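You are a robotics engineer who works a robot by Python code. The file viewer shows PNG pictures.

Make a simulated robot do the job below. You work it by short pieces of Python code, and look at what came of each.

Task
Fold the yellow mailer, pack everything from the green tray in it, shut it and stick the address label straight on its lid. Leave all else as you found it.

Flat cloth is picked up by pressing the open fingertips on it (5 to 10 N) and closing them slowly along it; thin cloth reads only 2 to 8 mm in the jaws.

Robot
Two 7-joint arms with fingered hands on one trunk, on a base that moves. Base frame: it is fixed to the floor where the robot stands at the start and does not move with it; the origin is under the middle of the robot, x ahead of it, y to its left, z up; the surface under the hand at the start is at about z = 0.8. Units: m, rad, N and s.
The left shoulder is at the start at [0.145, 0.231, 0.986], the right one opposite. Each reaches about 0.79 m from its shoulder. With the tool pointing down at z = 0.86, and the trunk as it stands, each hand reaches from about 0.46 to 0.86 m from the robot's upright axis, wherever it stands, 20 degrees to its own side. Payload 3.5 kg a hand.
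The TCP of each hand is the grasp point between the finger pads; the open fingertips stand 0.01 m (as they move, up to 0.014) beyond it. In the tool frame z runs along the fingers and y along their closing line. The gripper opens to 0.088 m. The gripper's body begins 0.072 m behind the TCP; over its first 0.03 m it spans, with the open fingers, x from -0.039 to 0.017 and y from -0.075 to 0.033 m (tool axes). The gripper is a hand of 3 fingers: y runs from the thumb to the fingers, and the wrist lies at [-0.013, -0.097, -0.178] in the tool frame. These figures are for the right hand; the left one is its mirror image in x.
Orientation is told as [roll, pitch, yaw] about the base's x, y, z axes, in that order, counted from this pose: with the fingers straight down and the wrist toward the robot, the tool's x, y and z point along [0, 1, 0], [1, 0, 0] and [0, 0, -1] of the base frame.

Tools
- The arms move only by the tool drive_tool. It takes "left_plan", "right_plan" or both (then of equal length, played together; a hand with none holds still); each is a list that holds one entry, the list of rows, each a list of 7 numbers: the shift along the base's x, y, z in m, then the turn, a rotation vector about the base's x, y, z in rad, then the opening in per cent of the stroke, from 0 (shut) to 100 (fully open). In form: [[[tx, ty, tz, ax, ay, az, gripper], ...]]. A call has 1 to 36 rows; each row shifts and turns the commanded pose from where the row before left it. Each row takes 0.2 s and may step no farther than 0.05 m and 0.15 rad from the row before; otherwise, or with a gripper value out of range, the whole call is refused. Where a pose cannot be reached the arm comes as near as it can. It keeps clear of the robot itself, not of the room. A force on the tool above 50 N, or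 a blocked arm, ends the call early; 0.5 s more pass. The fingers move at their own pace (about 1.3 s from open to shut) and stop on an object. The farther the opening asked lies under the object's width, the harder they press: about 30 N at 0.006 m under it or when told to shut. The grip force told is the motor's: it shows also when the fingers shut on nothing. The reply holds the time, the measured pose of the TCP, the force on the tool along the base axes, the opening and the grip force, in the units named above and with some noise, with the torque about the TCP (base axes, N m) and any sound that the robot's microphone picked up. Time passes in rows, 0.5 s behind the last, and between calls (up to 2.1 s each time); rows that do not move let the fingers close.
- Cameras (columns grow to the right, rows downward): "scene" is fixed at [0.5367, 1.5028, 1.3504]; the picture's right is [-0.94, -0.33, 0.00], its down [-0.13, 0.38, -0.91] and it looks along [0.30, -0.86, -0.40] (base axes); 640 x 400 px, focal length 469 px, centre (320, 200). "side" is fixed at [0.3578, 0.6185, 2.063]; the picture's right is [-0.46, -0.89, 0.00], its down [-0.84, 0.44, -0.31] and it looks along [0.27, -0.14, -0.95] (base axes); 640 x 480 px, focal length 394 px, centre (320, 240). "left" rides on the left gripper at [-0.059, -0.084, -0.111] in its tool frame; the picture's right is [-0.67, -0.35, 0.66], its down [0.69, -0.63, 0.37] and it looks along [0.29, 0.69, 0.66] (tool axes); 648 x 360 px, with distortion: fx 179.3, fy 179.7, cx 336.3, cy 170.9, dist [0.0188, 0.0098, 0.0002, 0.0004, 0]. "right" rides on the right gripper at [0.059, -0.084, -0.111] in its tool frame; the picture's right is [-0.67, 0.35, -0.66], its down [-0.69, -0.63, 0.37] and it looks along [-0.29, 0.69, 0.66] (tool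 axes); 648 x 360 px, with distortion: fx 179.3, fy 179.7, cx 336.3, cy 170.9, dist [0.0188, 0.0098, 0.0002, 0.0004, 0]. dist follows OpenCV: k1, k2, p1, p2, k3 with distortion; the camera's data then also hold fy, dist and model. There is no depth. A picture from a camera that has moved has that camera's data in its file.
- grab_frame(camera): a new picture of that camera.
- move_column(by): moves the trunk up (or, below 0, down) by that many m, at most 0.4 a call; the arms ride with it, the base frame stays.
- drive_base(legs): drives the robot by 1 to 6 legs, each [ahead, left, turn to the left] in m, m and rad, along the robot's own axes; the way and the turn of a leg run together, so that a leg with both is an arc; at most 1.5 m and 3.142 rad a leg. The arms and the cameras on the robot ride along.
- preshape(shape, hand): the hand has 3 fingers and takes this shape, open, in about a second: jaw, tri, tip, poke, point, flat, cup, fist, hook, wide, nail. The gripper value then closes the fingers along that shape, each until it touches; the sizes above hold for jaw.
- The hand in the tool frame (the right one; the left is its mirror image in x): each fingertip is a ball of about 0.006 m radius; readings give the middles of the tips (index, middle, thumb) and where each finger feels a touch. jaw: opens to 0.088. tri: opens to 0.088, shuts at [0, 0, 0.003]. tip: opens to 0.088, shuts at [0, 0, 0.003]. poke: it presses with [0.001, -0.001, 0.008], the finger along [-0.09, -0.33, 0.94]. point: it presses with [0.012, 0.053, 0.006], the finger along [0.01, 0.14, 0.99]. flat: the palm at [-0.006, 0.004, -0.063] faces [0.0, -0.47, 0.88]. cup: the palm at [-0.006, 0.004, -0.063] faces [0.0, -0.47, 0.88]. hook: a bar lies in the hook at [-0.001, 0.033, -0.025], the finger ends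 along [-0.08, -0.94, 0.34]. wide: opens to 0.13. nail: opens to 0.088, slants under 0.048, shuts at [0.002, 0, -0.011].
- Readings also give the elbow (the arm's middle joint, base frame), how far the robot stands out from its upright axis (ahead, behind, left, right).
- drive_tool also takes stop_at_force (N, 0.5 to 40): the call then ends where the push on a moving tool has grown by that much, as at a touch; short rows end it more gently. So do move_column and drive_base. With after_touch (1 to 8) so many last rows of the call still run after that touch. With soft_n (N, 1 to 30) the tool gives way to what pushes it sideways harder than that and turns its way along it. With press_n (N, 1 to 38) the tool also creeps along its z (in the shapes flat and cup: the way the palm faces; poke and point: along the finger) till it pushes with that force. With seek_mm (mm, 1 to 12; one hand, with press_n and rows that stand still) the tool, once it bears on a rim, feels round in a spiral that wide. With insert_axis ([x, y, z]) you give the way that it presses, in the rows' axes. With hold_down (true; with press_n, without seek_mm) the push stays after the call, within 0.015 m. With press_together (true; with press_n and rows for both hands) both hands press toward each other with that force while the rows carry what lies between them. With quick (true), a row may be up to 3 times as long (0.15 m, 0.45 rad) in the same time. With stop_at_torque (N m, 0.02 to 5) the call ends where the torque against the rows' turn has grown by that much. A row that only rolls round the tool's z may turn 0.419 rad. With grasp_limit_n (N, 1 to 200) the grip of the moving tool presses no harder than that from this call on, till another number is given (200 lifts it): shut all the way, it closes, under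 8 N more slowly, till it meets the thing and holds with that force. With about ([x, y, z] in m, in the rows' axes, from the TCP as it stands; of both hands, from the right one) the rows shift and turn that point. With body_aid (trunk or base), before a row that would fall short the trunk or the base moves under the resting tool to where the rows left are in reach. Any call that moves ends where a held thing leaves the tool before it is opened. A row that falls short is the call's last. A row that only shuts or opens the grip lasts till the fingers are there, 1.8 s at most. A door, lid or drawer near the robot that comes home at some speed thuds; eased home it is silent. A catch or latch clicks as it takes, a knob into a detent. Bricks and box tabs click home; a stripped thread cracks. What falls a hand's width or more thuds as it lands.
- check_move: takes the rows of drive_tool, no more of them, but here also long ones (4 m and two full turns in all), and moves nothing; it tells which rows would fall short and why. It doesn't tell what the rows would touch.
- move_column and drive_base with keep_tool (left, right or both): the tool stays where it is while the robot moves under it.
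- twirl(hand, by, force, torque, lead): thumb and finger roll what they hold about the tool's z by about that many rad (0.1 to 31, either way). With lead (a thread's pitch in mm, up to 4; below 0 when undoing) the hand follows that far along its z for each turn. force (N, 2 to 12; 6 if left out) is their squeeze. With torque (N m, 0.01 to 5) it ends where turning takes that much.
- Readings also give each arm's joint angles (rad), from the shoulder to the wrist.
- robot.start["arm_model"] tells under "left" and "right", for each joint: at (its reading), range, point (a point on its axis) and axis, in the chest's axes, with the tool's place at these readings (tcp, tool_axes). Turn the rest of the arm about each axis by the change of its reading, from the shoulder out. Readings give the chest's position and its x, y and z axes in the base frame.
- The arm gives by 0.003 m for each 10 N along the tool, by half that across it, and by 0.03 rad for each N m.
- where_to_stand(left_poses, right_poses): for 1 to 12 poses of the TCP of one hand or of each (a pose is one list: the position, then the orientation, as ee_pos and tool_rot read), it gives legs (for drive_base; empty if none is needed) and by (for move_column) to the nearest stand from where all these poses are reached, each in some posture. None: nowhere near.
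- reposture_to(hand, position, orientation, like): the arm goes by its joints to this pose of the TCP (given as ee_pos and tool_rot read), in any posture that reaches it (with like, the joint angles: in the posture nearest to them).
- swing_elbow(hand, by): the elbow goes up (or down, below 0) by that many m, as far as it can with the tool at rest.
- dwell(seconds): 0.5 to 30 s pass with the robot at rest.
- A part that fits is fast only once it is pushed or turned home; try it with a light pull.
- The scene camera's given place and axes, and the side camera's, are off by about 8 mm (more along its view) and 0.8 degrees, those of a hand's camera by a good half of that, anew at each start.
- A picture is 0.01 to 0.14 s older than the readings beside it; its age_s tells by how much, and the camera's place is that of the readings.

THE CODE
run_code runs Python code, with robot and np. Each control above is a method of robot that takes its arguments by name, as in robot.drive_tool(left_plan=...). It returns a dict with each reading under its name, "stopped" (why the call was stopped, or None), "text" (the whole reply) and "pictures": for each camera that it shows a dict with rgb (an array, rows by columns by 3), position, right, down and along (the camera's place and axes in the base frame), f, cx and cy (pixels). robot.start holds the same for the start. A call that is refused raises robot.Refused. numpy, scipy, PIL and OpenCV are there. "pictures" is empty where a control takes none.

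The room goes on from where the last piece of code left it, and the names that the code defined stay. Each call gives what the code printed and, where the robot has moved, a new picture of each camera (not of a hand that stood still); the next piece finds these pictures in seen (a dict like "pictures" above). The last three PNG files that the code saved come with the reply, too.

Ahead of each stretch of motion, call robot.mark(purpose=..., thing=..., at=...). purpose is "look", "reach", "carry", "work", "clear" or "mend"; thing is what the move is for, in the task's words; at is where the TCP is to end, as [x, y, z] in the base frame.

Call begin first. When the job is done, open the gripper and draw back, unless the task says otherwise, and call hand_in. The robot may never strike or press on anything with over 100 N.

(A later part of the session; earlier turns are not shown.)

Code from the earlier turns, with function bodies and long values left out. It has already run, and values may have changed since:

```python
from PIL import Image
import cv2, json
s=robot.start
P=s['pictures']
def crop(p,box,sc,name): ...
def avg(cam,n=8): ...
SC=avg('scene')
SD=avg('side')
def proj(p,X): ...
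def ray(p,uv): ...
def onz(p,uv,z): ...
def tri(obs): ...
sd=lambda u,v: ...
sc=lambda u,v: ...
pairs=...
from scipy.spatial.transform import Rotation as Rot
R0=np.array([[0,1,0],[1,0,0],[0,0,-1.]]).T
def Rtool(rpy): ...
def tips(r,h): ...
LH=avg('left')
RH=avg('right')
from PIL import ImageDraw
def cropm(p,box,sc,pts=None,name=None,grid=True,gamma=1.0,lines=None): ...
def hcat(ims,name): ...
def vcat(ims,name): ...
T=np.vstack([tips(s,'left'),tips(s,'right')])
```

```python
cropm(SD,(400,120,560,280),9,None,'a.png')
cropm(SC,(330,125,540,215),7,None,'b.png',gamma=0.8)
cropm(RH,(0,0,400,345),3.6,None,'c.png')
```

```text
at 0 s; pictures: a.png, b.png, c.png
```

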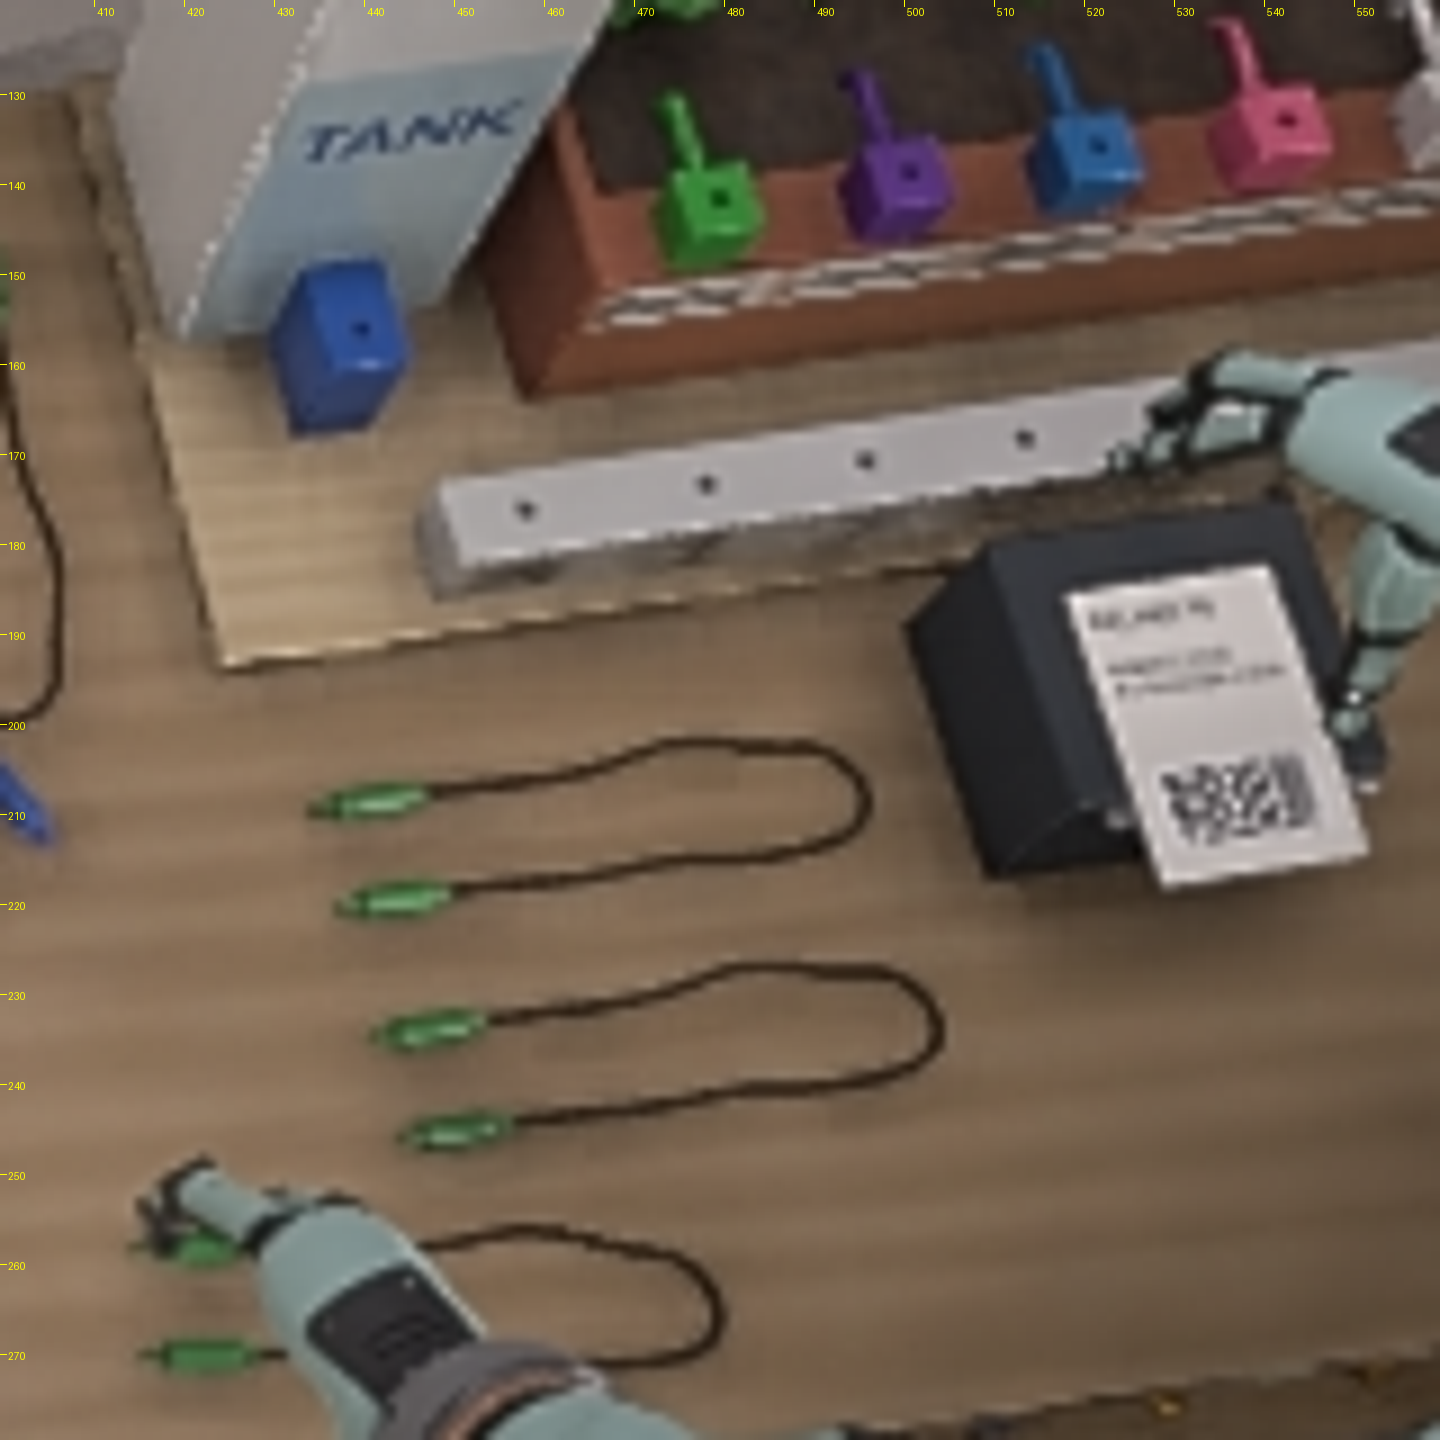

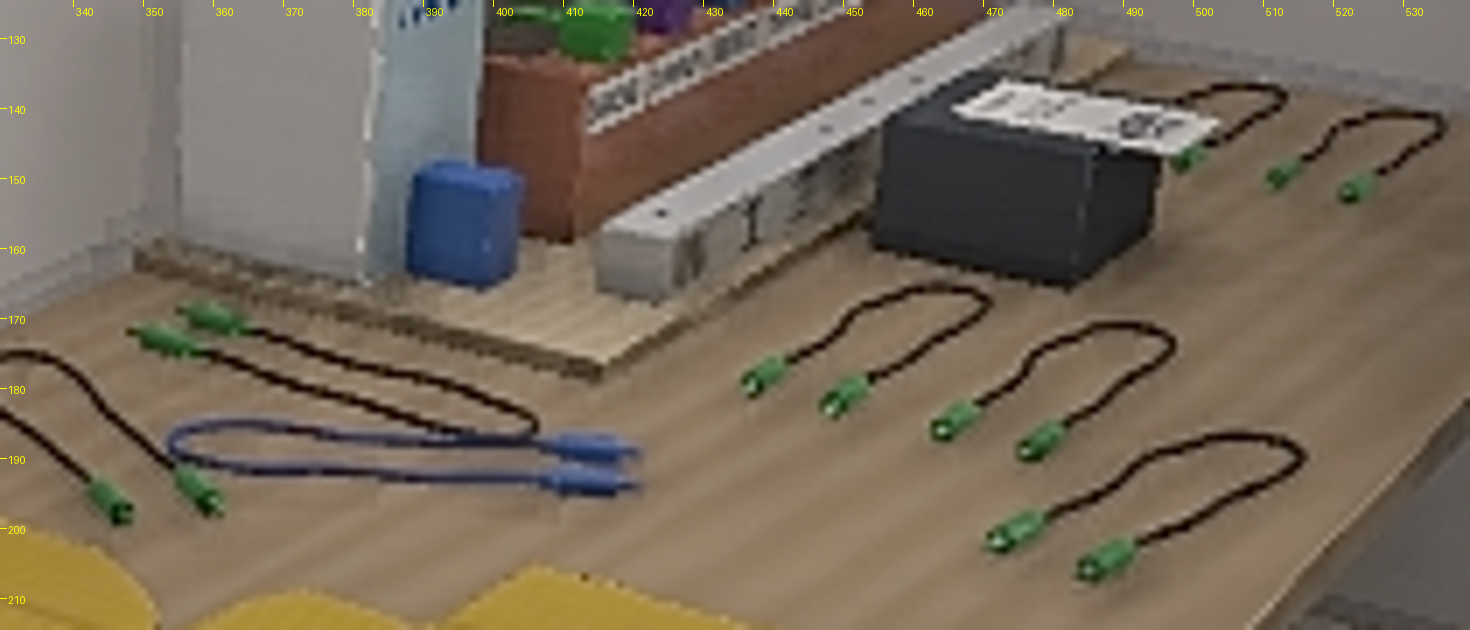

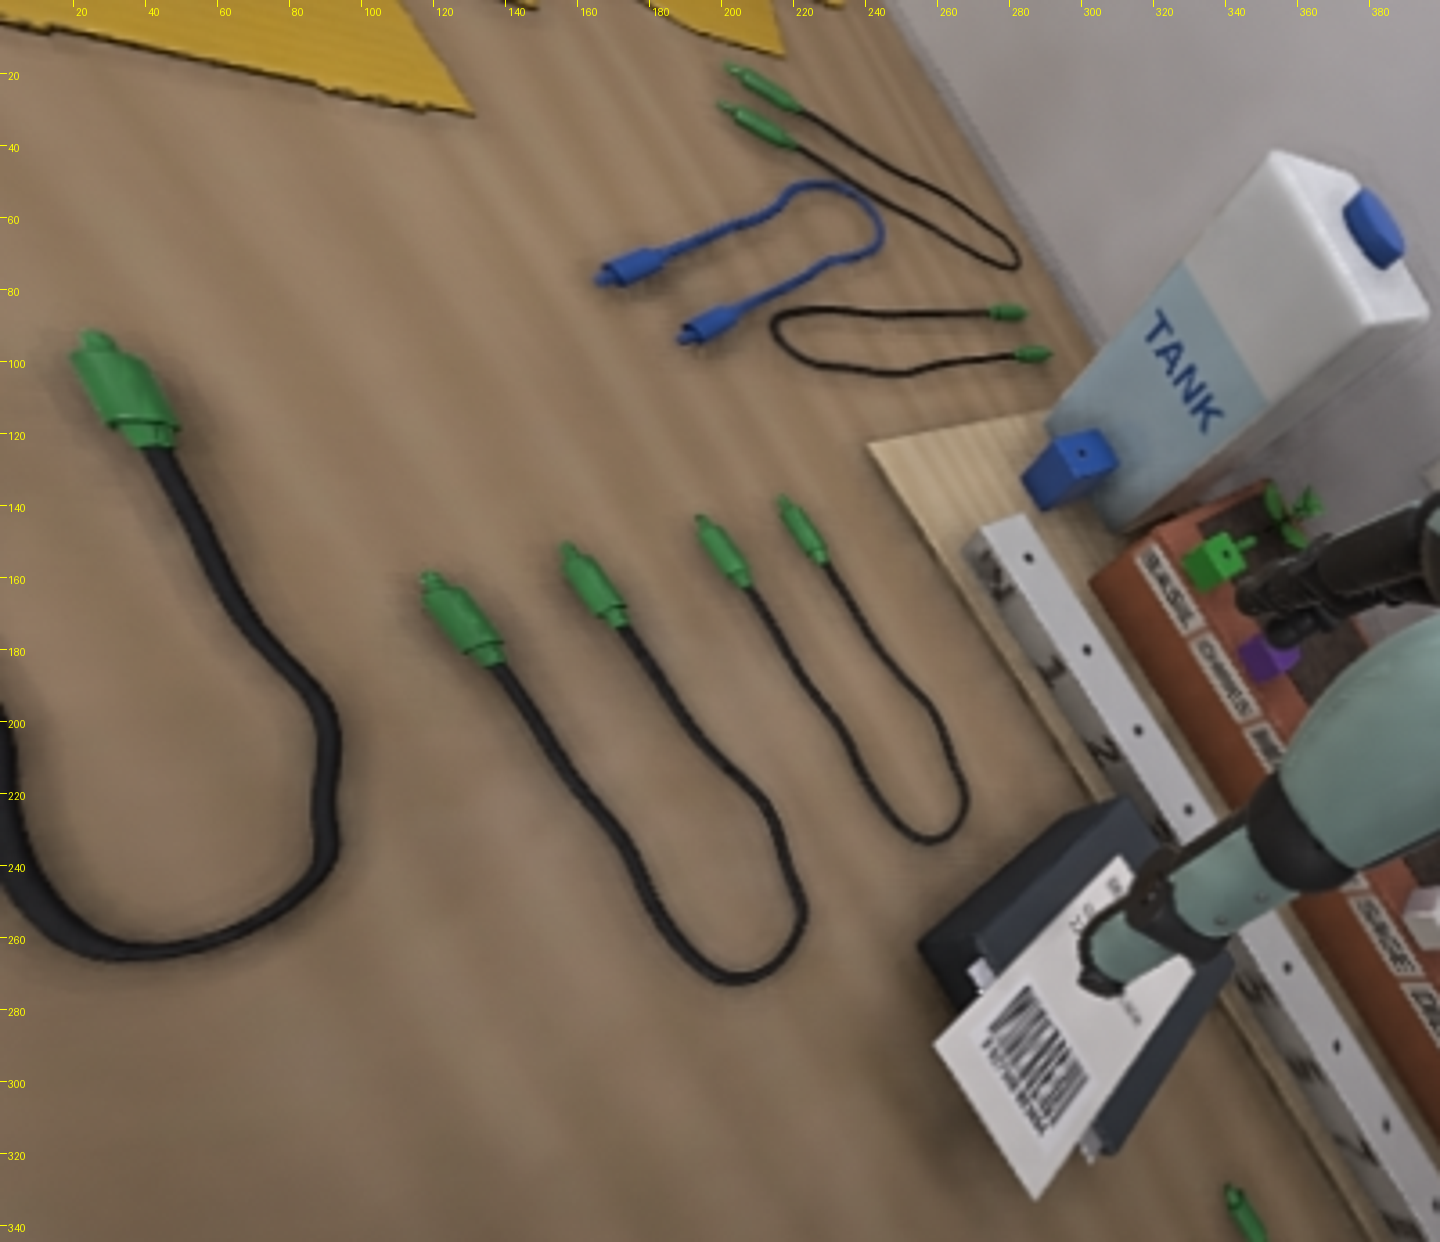

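```python
cropm(LH,(300,50,540,240),6,None,'a.png')
cropm(SD,(200,148,380,314),8,None,'b.png',gamma=1.2)
cropm(SC,(232,190,472,328),6.5,None,'c.png',gamma=0.9)
```

```text
at 0 s; pictures: a.png, b.png, c.png
```

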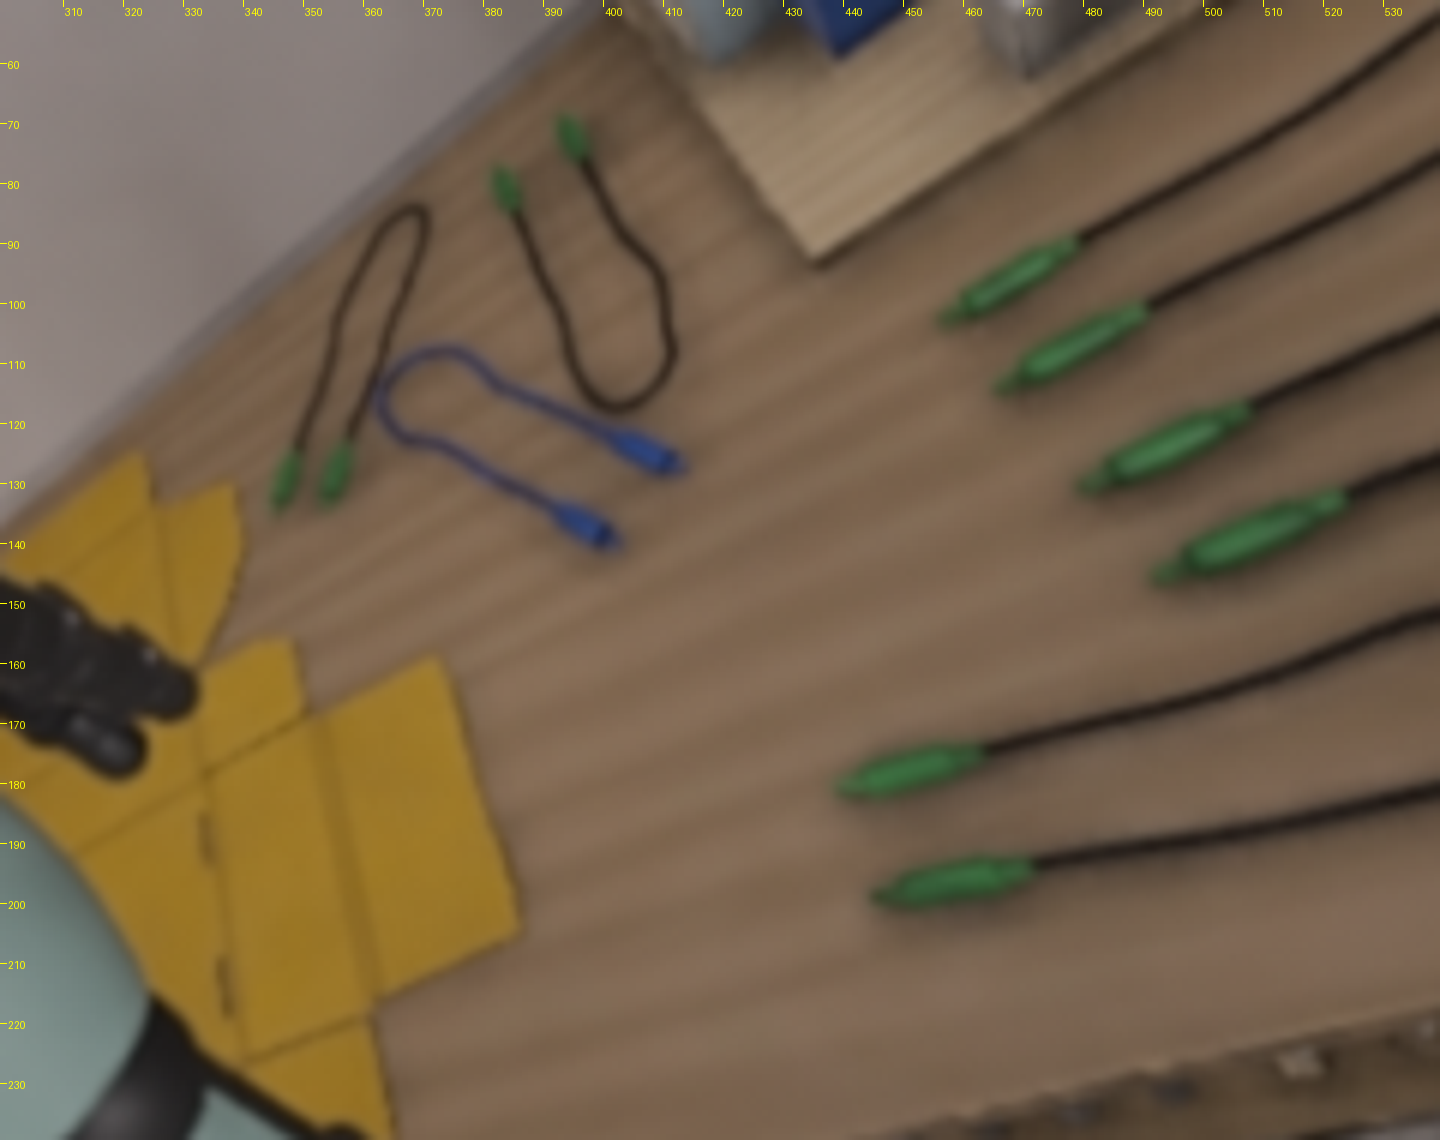

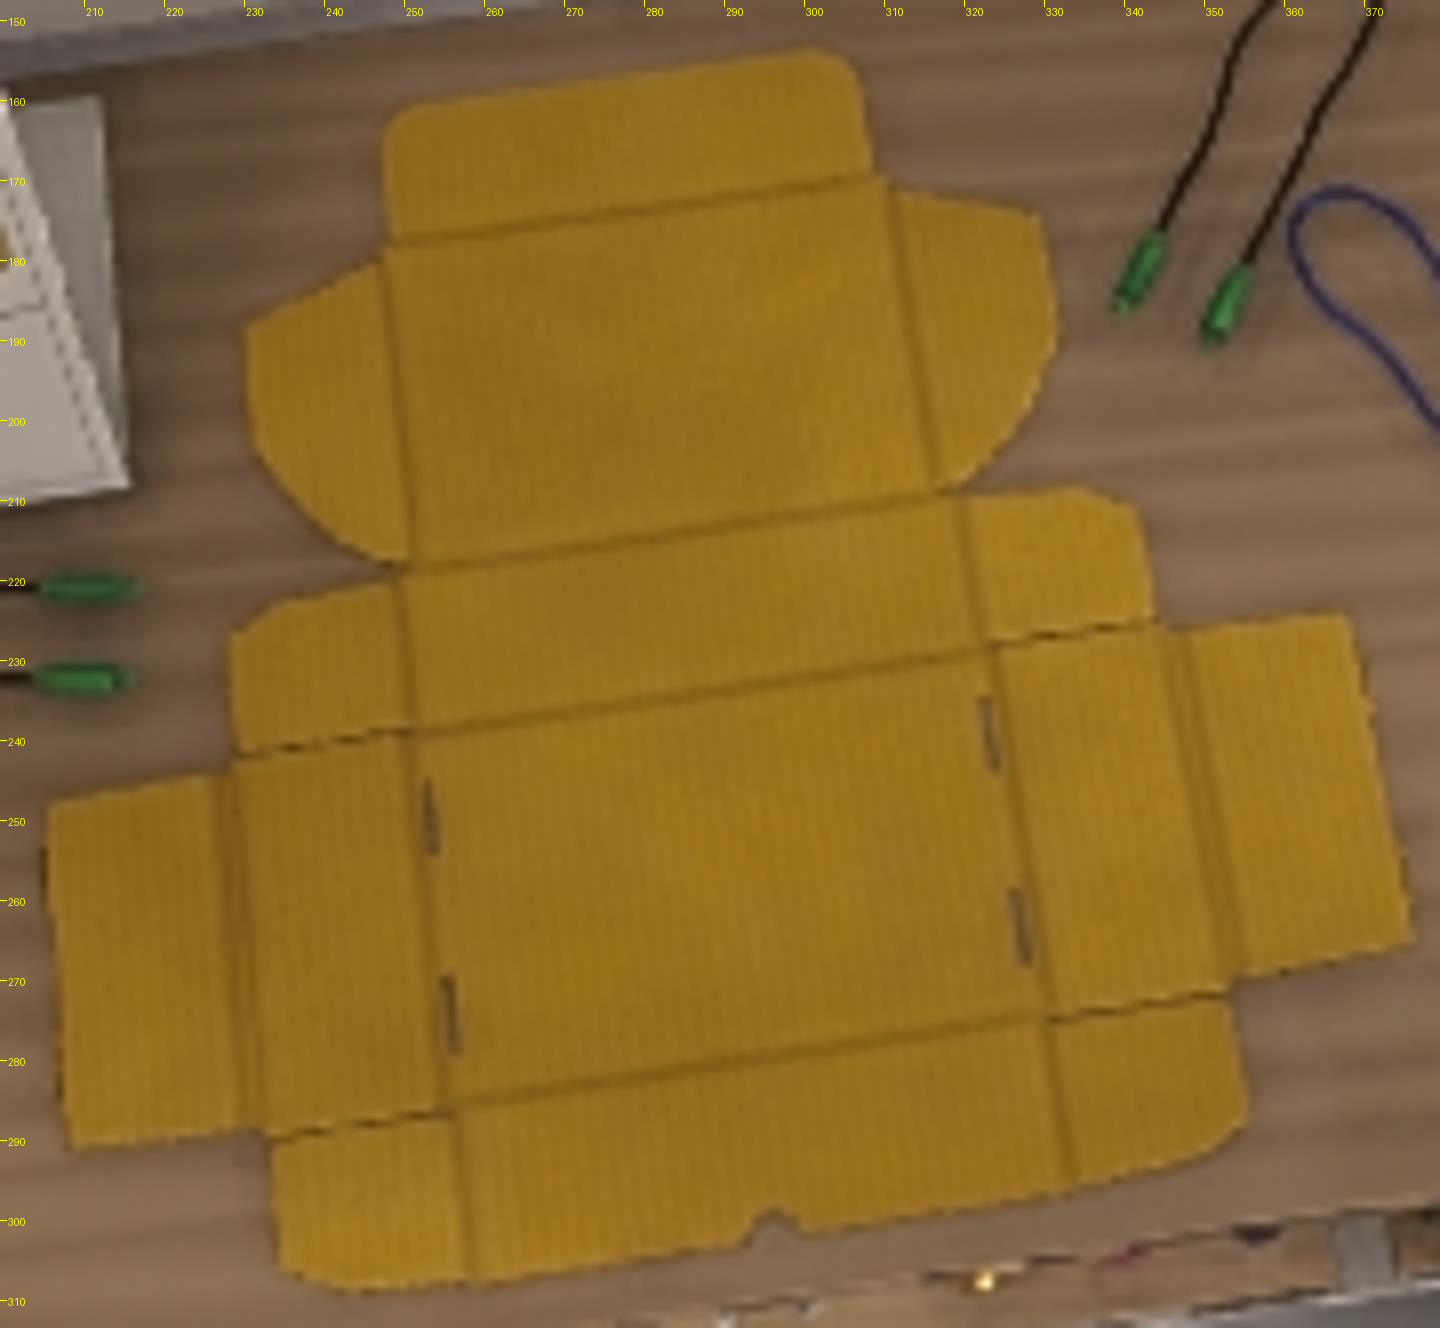

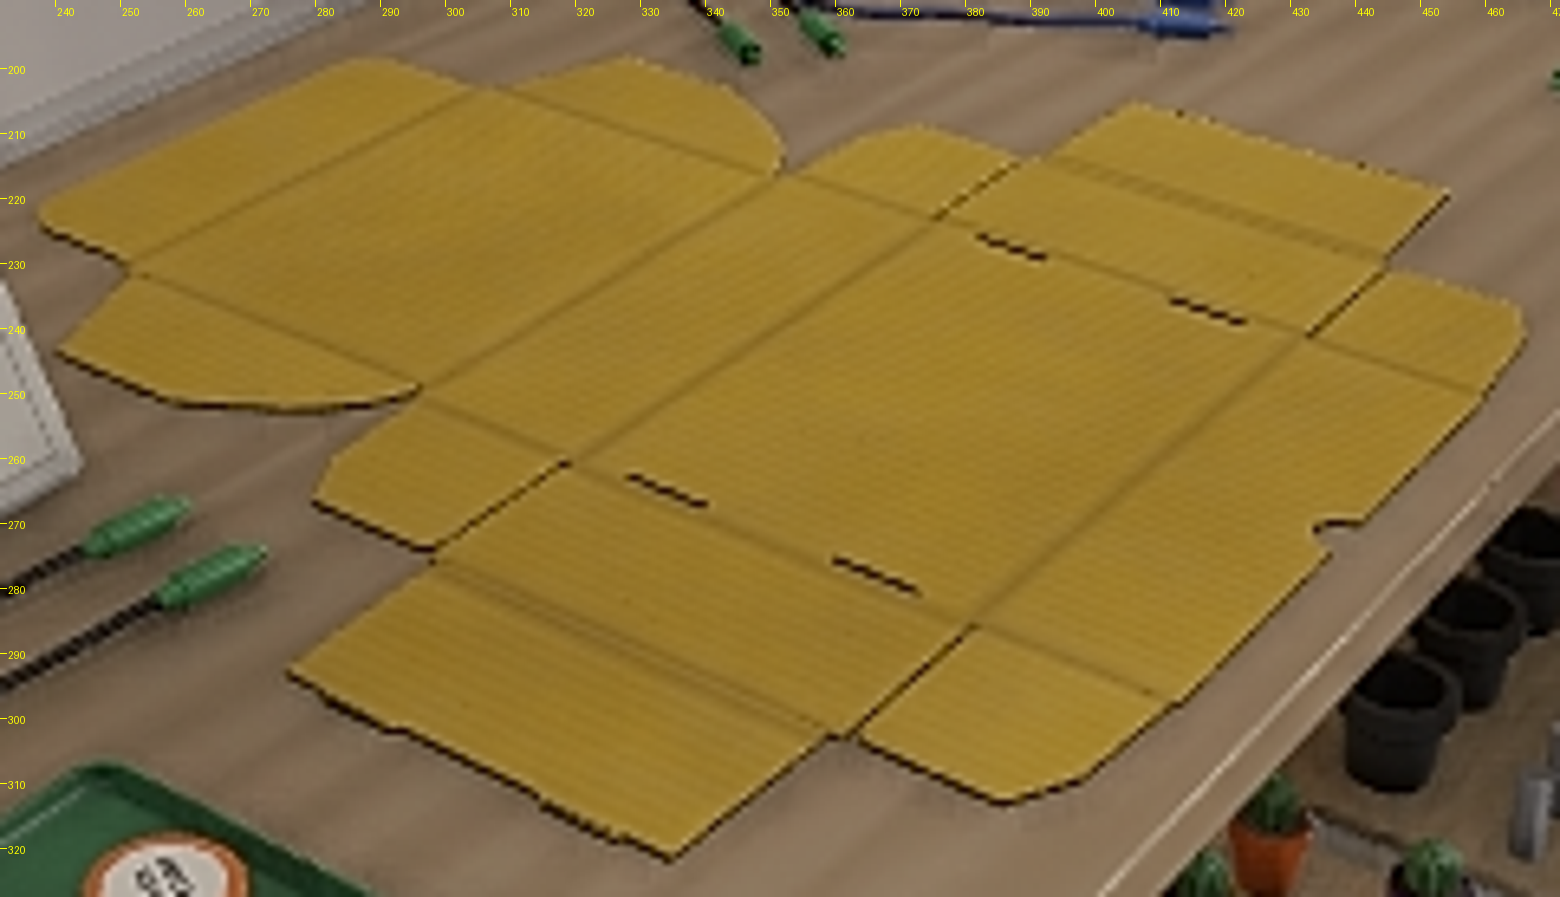

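```python
from scipy.optimize import least_squares
def C(box,sc): return lambda x,y:(box[0]+x/sc-0.5,box[1]+y/sc-0.5)
sd1=C((400,120),9); sc1=C((330,125),7); rh1=C((0,0),3.6); lh1=C((300,50),6); sd2=C((200,148),8); sc2=C((232,190),6.5)
sc3=C((460,50),12); sd3=C((405,235),12); sd4=lambda x,y:C((490,150),9)(x-720,y); lh2=C((200,100),4); rh2=lambda x,y:C((240,120),4)(x,y-840)
views={'SC':('scene',SC),'SD':('side',SD),'LH0':('left',LH),'RH0':('right',RH)}
OBS=[]
def add(n,**k):
    for v,uv in k.items(): OBS.append((n,v,np.array(uv,float),0.5))
add('h0',SD=sd1(526,510),SC=sc1(661,213),RH0=rh1(1028,557))
add('h1',SD=sd1(707,484),RH0=rh1(1087,650))
add('h2',SD=sd1(866,460),RH0=rh1(1138,730))
add('h3',SD=sd1(1025,438),SC=sc1(827,129),RH0=rh1(1188,810))
add('hb',SD=sd1(362,328),RH0=rh1(1081,453))
add('hg',SD=sd1(720,199),RH0=rh1(1226,554))
add('board',SD=sd1(222,666),SC=sc1(600,366),RH0=rh1(867,444),LH0=lh1(816,259))
add('labBL',SD=sd1(1065,595),SC=sc1(951,110),RH0=rh1(1118,854))
add('labFL',SD=sd1(1164,888),SC=sc1(1177,155),RH0=rh1(933,1044))
add('labFR',SD=sd1(1370,852),SC=sc1(1222,121),RH0=rh1(1035,1201))
add('labBR',SD=sd1(1268,565),SC=sc1(1003,81))
add('g1',SD=sd1(375,802),SC=sc1(765,374),RH0=rh1(803,529),LH0=lh1(1012,277))
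add('g2',SD=sd1(398,900),SC=sc1(845,394),RH0=rh1(723,551),LH0=lh1(1073,345))
add('g3',SD=sd1(432,1029),SC=sc1(957,419),RH0=rh1(594,586),LH0=lh1(1167,443))
add('g4',SD=sd1(457,1132),SC=sc1(1042,440),RH0=rh1(462,619),LH0=lh1(1248,533))
add('g6',SD=sd1(206,1355),SC=sc1(1108,559),LH0=lh1(957,880))
add('g5',SC=sc1(1016,531),RH0=rh1(124,391),LH0=lh1(913,769))
add('g7',SD=sd2(1142,270),SC=sc1(110,500),RH0=rh1(768,89),LH0=lh1(287,480))
add('g8',SD=sd2(1226,305),SC=sc1(199,490),RH0=rh1(762,127),LH0=lh1(337,472))
add('g9',SD=sd2(88,587),SC=sc2(135,525))
add('g10',SD=sd2(80,679),SC=sc2(210,575))
# mailer
add('FL',SD=sd2(443,1109),SC=sc2(972,627))
add('FR',SD=sd2(1046,1016),SC=sc2(1304,336),LH0=lh1(246,1060))
add('BL',SD=sd2(410,734),SC=sc2(566,464))
add('BR',SD=sd2(992,649),SC=sc2(934,220),LH0=lh1(209,777))
add('sLB',SD=sd2(431,818),SC=sc2(667,490))
add('sLF',SD=sd2(450,1015),SC=sc2(876,575))
add('sRB',SD=sd2(988,733),SC=sc2(1011,247),LH0=lh1(205,838))
add('sRF',SD=sd2(1020,926),SC=sc2(1208,310),LH0=lh1(224,986))
add('Lf',SD=sd2(71,1150),SC=sc2(672,855))
add('Lb',SD=sd2(48,803),SC=sc2(286,669))
add('Rf',SD=sd2(1414,941),SC=sc2(1449,191),LH0=lh1(523,931))
add('Rb',SD=sd2(1347,612),SC=sc2(1134,101),LH0=lh1(439,654),RH0=rh1(473,113))
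add('eFL_in',SD=sd2(270,1143),SC=sc2(856,734))
add('eFR_in',SD=sd2(1229,996),SC=sc2(1388,268))
add('eBL_in',SD=sd2(236,752),SC=sc2(431,546))
add('eBR_in',SD=sd2(1156,618),SC=sc2(1020,157))
add('fwL',SD=sd2(473,1283),SC=sc2(1172,704))
add('fwR',SD=sd2(1073,1187),SC=sc2(1482,394))
add('notch',SD=sd2(774,1209),SC=sc2(1312,526))
add('bwL',SD=sd2(400,577),SC=sc2(408,396))
add('bwR',SD=sd2(962,496),SC=sc2(784,175))
add('lidL',SD=sd2(386,246),SC=sc2(126,266))
add('lidR',SD=sd2(890,177),SC=sc2(481,87))
add('dL',SD=sd2(244,326),SC=sc2(55,348))
add('dR',SD=sd2(1041,212),SC=sc2(629,57),RH0=rh1(785,56),LH0=lh1(235,485))
KN=[] # known 3D points
def addk(X,v,uv,sg=0.7): KN.append((np.array(X),v,np.array(uv,float),sg))
addk(T[2],'SC',sc3(1035,762)); addk(T[1],'SC',sc3(493,745)); addk(T[0],'SC',sc3(502,735),1.0); addk(T[3],'SC',sc3(168,490));
addk(T[3],'SD',sd4(1037,193),1.0); addk(T[5],'SD',sd4(1257,452),1.0); addk(T[1],'SD',sd3(155,278),1.2)
addk(T[0],'LH0',lh2(513,262),1.0);addk(T[1],'LH0',lh2(478,298),1.0)
addk(T[3],'RH0',rh2(432,1021),1.0);addk(T[4],'RH0',rh2(462,1059),1.0)
cams=['scene','side','left','right']
CAL={c:np.zeros(6) for c in cams}
def corr(p,c):
    M=np.stack([p['right'],p['down'],p['along']],1); U,_,Vt=np.linalg.svd(M); M=U@Vt
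    q=dict(p); q['position']=p['position']+M@c[:3]; M2=M@Rot.from_rotvec(c[3:]).as_matrix()
    q['right'],q['down'],q['along']=M2.T; return q
def bundle(extra=None,verbose=True):
    names=sorted({o[0] for o in OBS}); idx={n:i for i,n in enumerate(names)}
    X0=[tri([(corr(views[v][1],CAL[views[v][0]]),uv) for n2,v,uv,_ in OBS if n2==n])[0] for n in names]
    x0=np.concatenate([np.concatenate([CAL[c] for c in cams]),np.ravel(X0)])
    byv={v:[o for o in OBS if o[1]==v] for v in views}; kv={v:[o for o in KN if o[1]==v] for v in views}
    def res(x,rep=False):
        cal={c:x[6*i:6*i+6] for i,c in enumerate(cams)}; X=x[24:].reshape(-1,3); out=[]
        for v,(c,p) in views.items():
            q=corr(p,cal[c])
            if byv[v]:
                e=(proj(q,X[[idx[o[0]] for o in byv[v]]])-np.array([o[2] for o in byv[v]]))
                if rep: print(v,'rms',np.sqrt((e**2).mean()).round(2),[(o[0],ee.round(1)) for o,ee in zip(byv[v],e) if np.abs(ee).max()>0.9])
                out.append((e/np.array([o[3] for o in byv[v]])[:,None]).ravel())
            if kv[v]:
                e=(proj(q,np.array([o[0] for o in kv[v]]))-np.array([o[2] for o in kv[v]]))
                if rep: print(v,'known',e.round(1).tolist())
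                out.append((e/np.array([o[3] for o in kv[v]])[:,None]).ravel())
        for c in cams:
            k=1 if c in('scene','side') else 0.5
            out.append(cal[c]/(k*np.array([.005,.005,.009,.009,.009,.009])))
        D={n:X[i] for n,i in idx.items()}
        if extra: out.append(np.array(extra(D)))
        return np.concatenate(out)
    r=least_squares(res,x0,loss='soft_l1',x_scale=0.01)
    if verbose: res(r.x,True)
    for i,c in enumerate(cams): CAL[c]=r.x[6*i:6*i+6]
    return {n:r.x[24+3*i:27+3*i] for n,i in idx.items()}
def ex(D):
    o=[]
    for grp,sg in ((['FL','FR','BL','BR','sLB','sLF','sRB','sRF'],0.0007),(['g%d'%i for i in range(1,11)],0.001),(['h0','h1','h2','h3'],0.0005)):
        z=np.array([D[n][2] for n in grp]); o+=list((z-z.mean())/sg)
    return o
D=bundle(ex)
np.set_printoptions(precision=4,suppress=True,linewidth=160)
print(CAL)
ctr=np.mean([D[n] for n in('FL','FR','BL','BR')],0); vv=(D['FL']+D['BL']-D['FR']-D['BR']); uu=(D['BL']+D['BR']-D['FL']-D['FR'])
print(ctr,np.arctan2(-vv[0],vv[1]),np.arctan2(uu[1],uu[0]))
th=np.arctan2(-vv[0],vv[1]); RB=Rot.from_euler('z',th).as_matrix()
for n in D: print(n,D[n],(D[n]-ctr)@RB)
```

```text
SC rms 0.17 []
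SC known [[0.0, 0.4], [0.7, 0.1], [0.6, -0.3], [-0.0, -0.3]]
SD rms 0.19 []
SD known [[-0.1, -0.1], [-0.7, -0.5], [0.2, -0.3]]
LH0 rms 0.2 []
LH0 known [[0.6, 0.0], [-0.0, -0.3]]
RH0 rms 0.12 []
RH0 known [[-0.5, -0.4], [-0.1, 0.1]]
{'scene': array([ 0.0038,  0.0047,  0.0029,  0.0089,  0.0062, -0.0052]), 'side': array([-0.0003, -0.0007,  0.0105, -0.001 , -0.0033, -0.0045]), 'left': array([ 0.0014,  0.0003,  0.0012, -0.0001, -0.0018,  0.0021]), 'right': array([-0.0021, -0.0002, -0.0055,  0.005 , -0.0011,  0.0006])}
[0.7155 0.5482 0.8037] -0.31766043990018644 -0.32802499872007185
BL [0.8302 0.6386 0.8037] [0.0807 0.1217 0.    ]
BR [0.7529 0.406  0.8035] [ 0.0799 -0.1234 -0.0002]
FL [0.6774 0.6908 0.8039] [-0.0807  0.1236  0.0002]
FR [0.6015 0.4574 0.8036] [-0.0799 -0.1219 -0.    ]
Lb [0.8711 0.7837 0.8035] [ 0.0742  0.2723 -0.0002]
Lf [0.7321 0.8303 0.8036] [-0.0723  0.2731 -0.0001]
Rb [0.6976 0.2643 0.804 ] [ 0.0716 -0.2753  0.0003]
Rf [0.5601 0.3107 0.8042] [-0.0735 -0.2741  0.0005]
board [0.7049 0.0393 0.8101] [ 0.1489 -0.4868  0.0064]
bwL [0.8985 0.6132 0.8032] [ 0.1535  0.1189 -0.0005]
bwR [0.8221 0.3841 0.8013] [ 0.1524 -0.1226 -0.0024]
dL [1.0338 0.626  0.8045] [0.278  0.1734 0.0008]
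dR [0.9213 0.293  0.8039] [ 0.2752 -0.1781  0.0003]
eBL_in [0.8544 0.7055 0.805 ] [0.0827 0.1928 0.0014]
eBR_in [0.7329 0.3373 0.8036] [ 0.0824 -0.1949 -0.0001]
eFL_in [0.6975 0.7583 0.8042] [-0.0827  0.1939  0.0006]
eFR_in [0.5764 0.3881 0.8026] [-0.0821 -0.1955 -0.001 ]
fwL [0.6109 0.7093 0.8028] [-0.1497  0.1204 -0.0008]
fwR [0.5353 0.481  0.8037] [-0.1502 -0.1201 -0.    ]
g1 [0.6318 0.0184 0.8087] [ 0.0859 -0.5294  0.0051]
g10 [0.9126 0.7505 0.8083] [0.124  0.2537 0.0047]
g2 [0.594  0.0314 0.8084] [ 0.046  -0.5289  0.0048]
g3 [0.5449 0.0473 0.8085] [-0.0057 -0.5291  0.0048]
g4 [0.5074 0.0606 0.8083] [-0.0454 -0.5282  0.0046]
g5 [0.5135 0.1693 0.8079] [-0.0736 -0.4231  0.0043]
g6 [0.4773 0.1866 0.8081] [-0.1134 -0.4178  0.0044]
g7 [0.8765 0.2669 0.8079] [ 0.2408 -0.2169  0.0042]
g8 [0.8447 0.2423 0.8079] [ 0.2183 -0.2502  0.0043]
g9 [0.9488 0.7317 0.8084] [0.1643 0.2471 0.0047]
h0 [ 0.6963 -0.0779  0.85  ] [ 0.1773 -0.6008  0.0463]
h1 [ 0.6741 -0.1446  0.8499] [ 0.177  -0.6711  0.0463]
h2 [ 0.6549 -0.2034  0.8499] [ 0.1772 -0.7329  0.0463]
h3 [ 0.6346 -0.262   0.8499] [ 0.1762 -0.7949  0.0463]
hb [ 0.7832 -0.0543  0.8673] [ 0.2525 -0.5512  0.0636]
hg [ 0.747  -0.1634  0.9294] [ 0.2521 -0.6661  0.1258]
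labBL [ 0.5696 -0.2177  0.8774] [ 0.1006 -0.7731  0.0737]
labBR [ 0.5467 -0.2915  0.8761] [ 0.1018 -0.8504  0.0725]
labFL [ 0.4612 -0.183   0.8754] [-0.0132 -0.774   0.0717]
labFR [ 0.4377 -0.2561  0.875 ] [-0.0127 -0.8508  0.0714]
lidL [1.0408 0.5553 0.8033] [ 0.3068  0.1083 -0.0004]
lidR [0.9723 0.343  0.8018] [ 0.308  -0.1147 -0.0019]
notch [0.5827 0.5907 0.8023] [-0.1394 -0.0011 -0.0014]
sLB [0.7922 0.6449 0.804 ] [0.0426 0.1158 0.0003]
sLF [0.7126 0.6722 0.804 ] [-0.0415  0.1169  0.0003]
sRB [0.7196 0.4237 0.804 ] [ 0.0427 -0.117   0.0003]
sRF [0.6393 0.4502 0.804 ] [-0.0418 -0.1169  0.0003]
at 0 s; pictures: none, as the robot has not moved
```

```python
TH0=-0.321; O0=np.array([0.7155,0.5482,0.8]); RB=Rot.from_euler('z',TH0).as_matrix()
def W(u,v=None,z=None):
    a=np.array(u,float) if v is None else np.array([u,v,z],float)
    return O0+a@RB.T
def Bx(X): return (np.asarray(X,float)-O0)@RB
def cc(p,cam): return corr(p,CAL[cam])
def rect(p,ur,vr,z,res=0.001,name=None,step=0.05,gamma=1.0,lines=None):
    us=np.arange(ur[1],ur[0],-res); vs=np.arange(vr[1],vr[0],-res)
    V,U=np.meshgrid(vs,us); X=W(np.stack([U,V,np.full_like(U,z)],-1))
    uv=proj(p,X).astype(np.float32); bad=((X-p['position'])@p['along'])<0.01; uv[bad]=-10
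    rgb=p['rgb']
    if gamma!=1: rgb=(255*(rgb/255.)**gamma).astype(np.uint8)
    im=Image.fromarray(cv2.remap(rgb,uv[...,0],uv[...,1],cv2.INTER_CUBIC)); d=ImageDraw.Draw(im,'RGBA')
    for u in np.arange(np.ceil(ur[0]/step)*step,ur[1],step):
        y=(ur[1]-u)/res; d.line([(0,y),(im.width,y)],fill=(255,255,255,50)); d.text((2,y),'%.2f'%u,fill=(255,255,255))
    for v in np.arange(np.ceil(vr[0]/step)*step,vr[1],step):
        x=(vr[1]-v)/res; d.line([(x,0),(x,im.height)],fill=(255,255,255,50)); d.text((x+2,2),'%.2f'%v,fill=(255,255,255))
    if lines is not None:
        for L in lines: d.line([((vr[1]-q[1])/res,(ur[1]-q[0])/res) for q in L],fill=(0,255,255,200))
    if name: im.save(name)
    return im
rect(cc(SD,'side'),(-0.25,0.48),(-0.45,0.7),0.003,0.00075,'a.png')
rect(cc(SC,'scene'),(-0.25,0.48),(-0.45,0.7),0.003,0.00075,'b.png')
rect(cc(SD,'side'),(-1.1,0.3),(-1.3,1.0),-0.8,0.0015,'c.png',step=0.1)
print(Bx([0,0,0.8]))
```

```text
[-0.506  -0.7459  0.    ]
at 0 s; pictures: a.png, b.png, c.png
```

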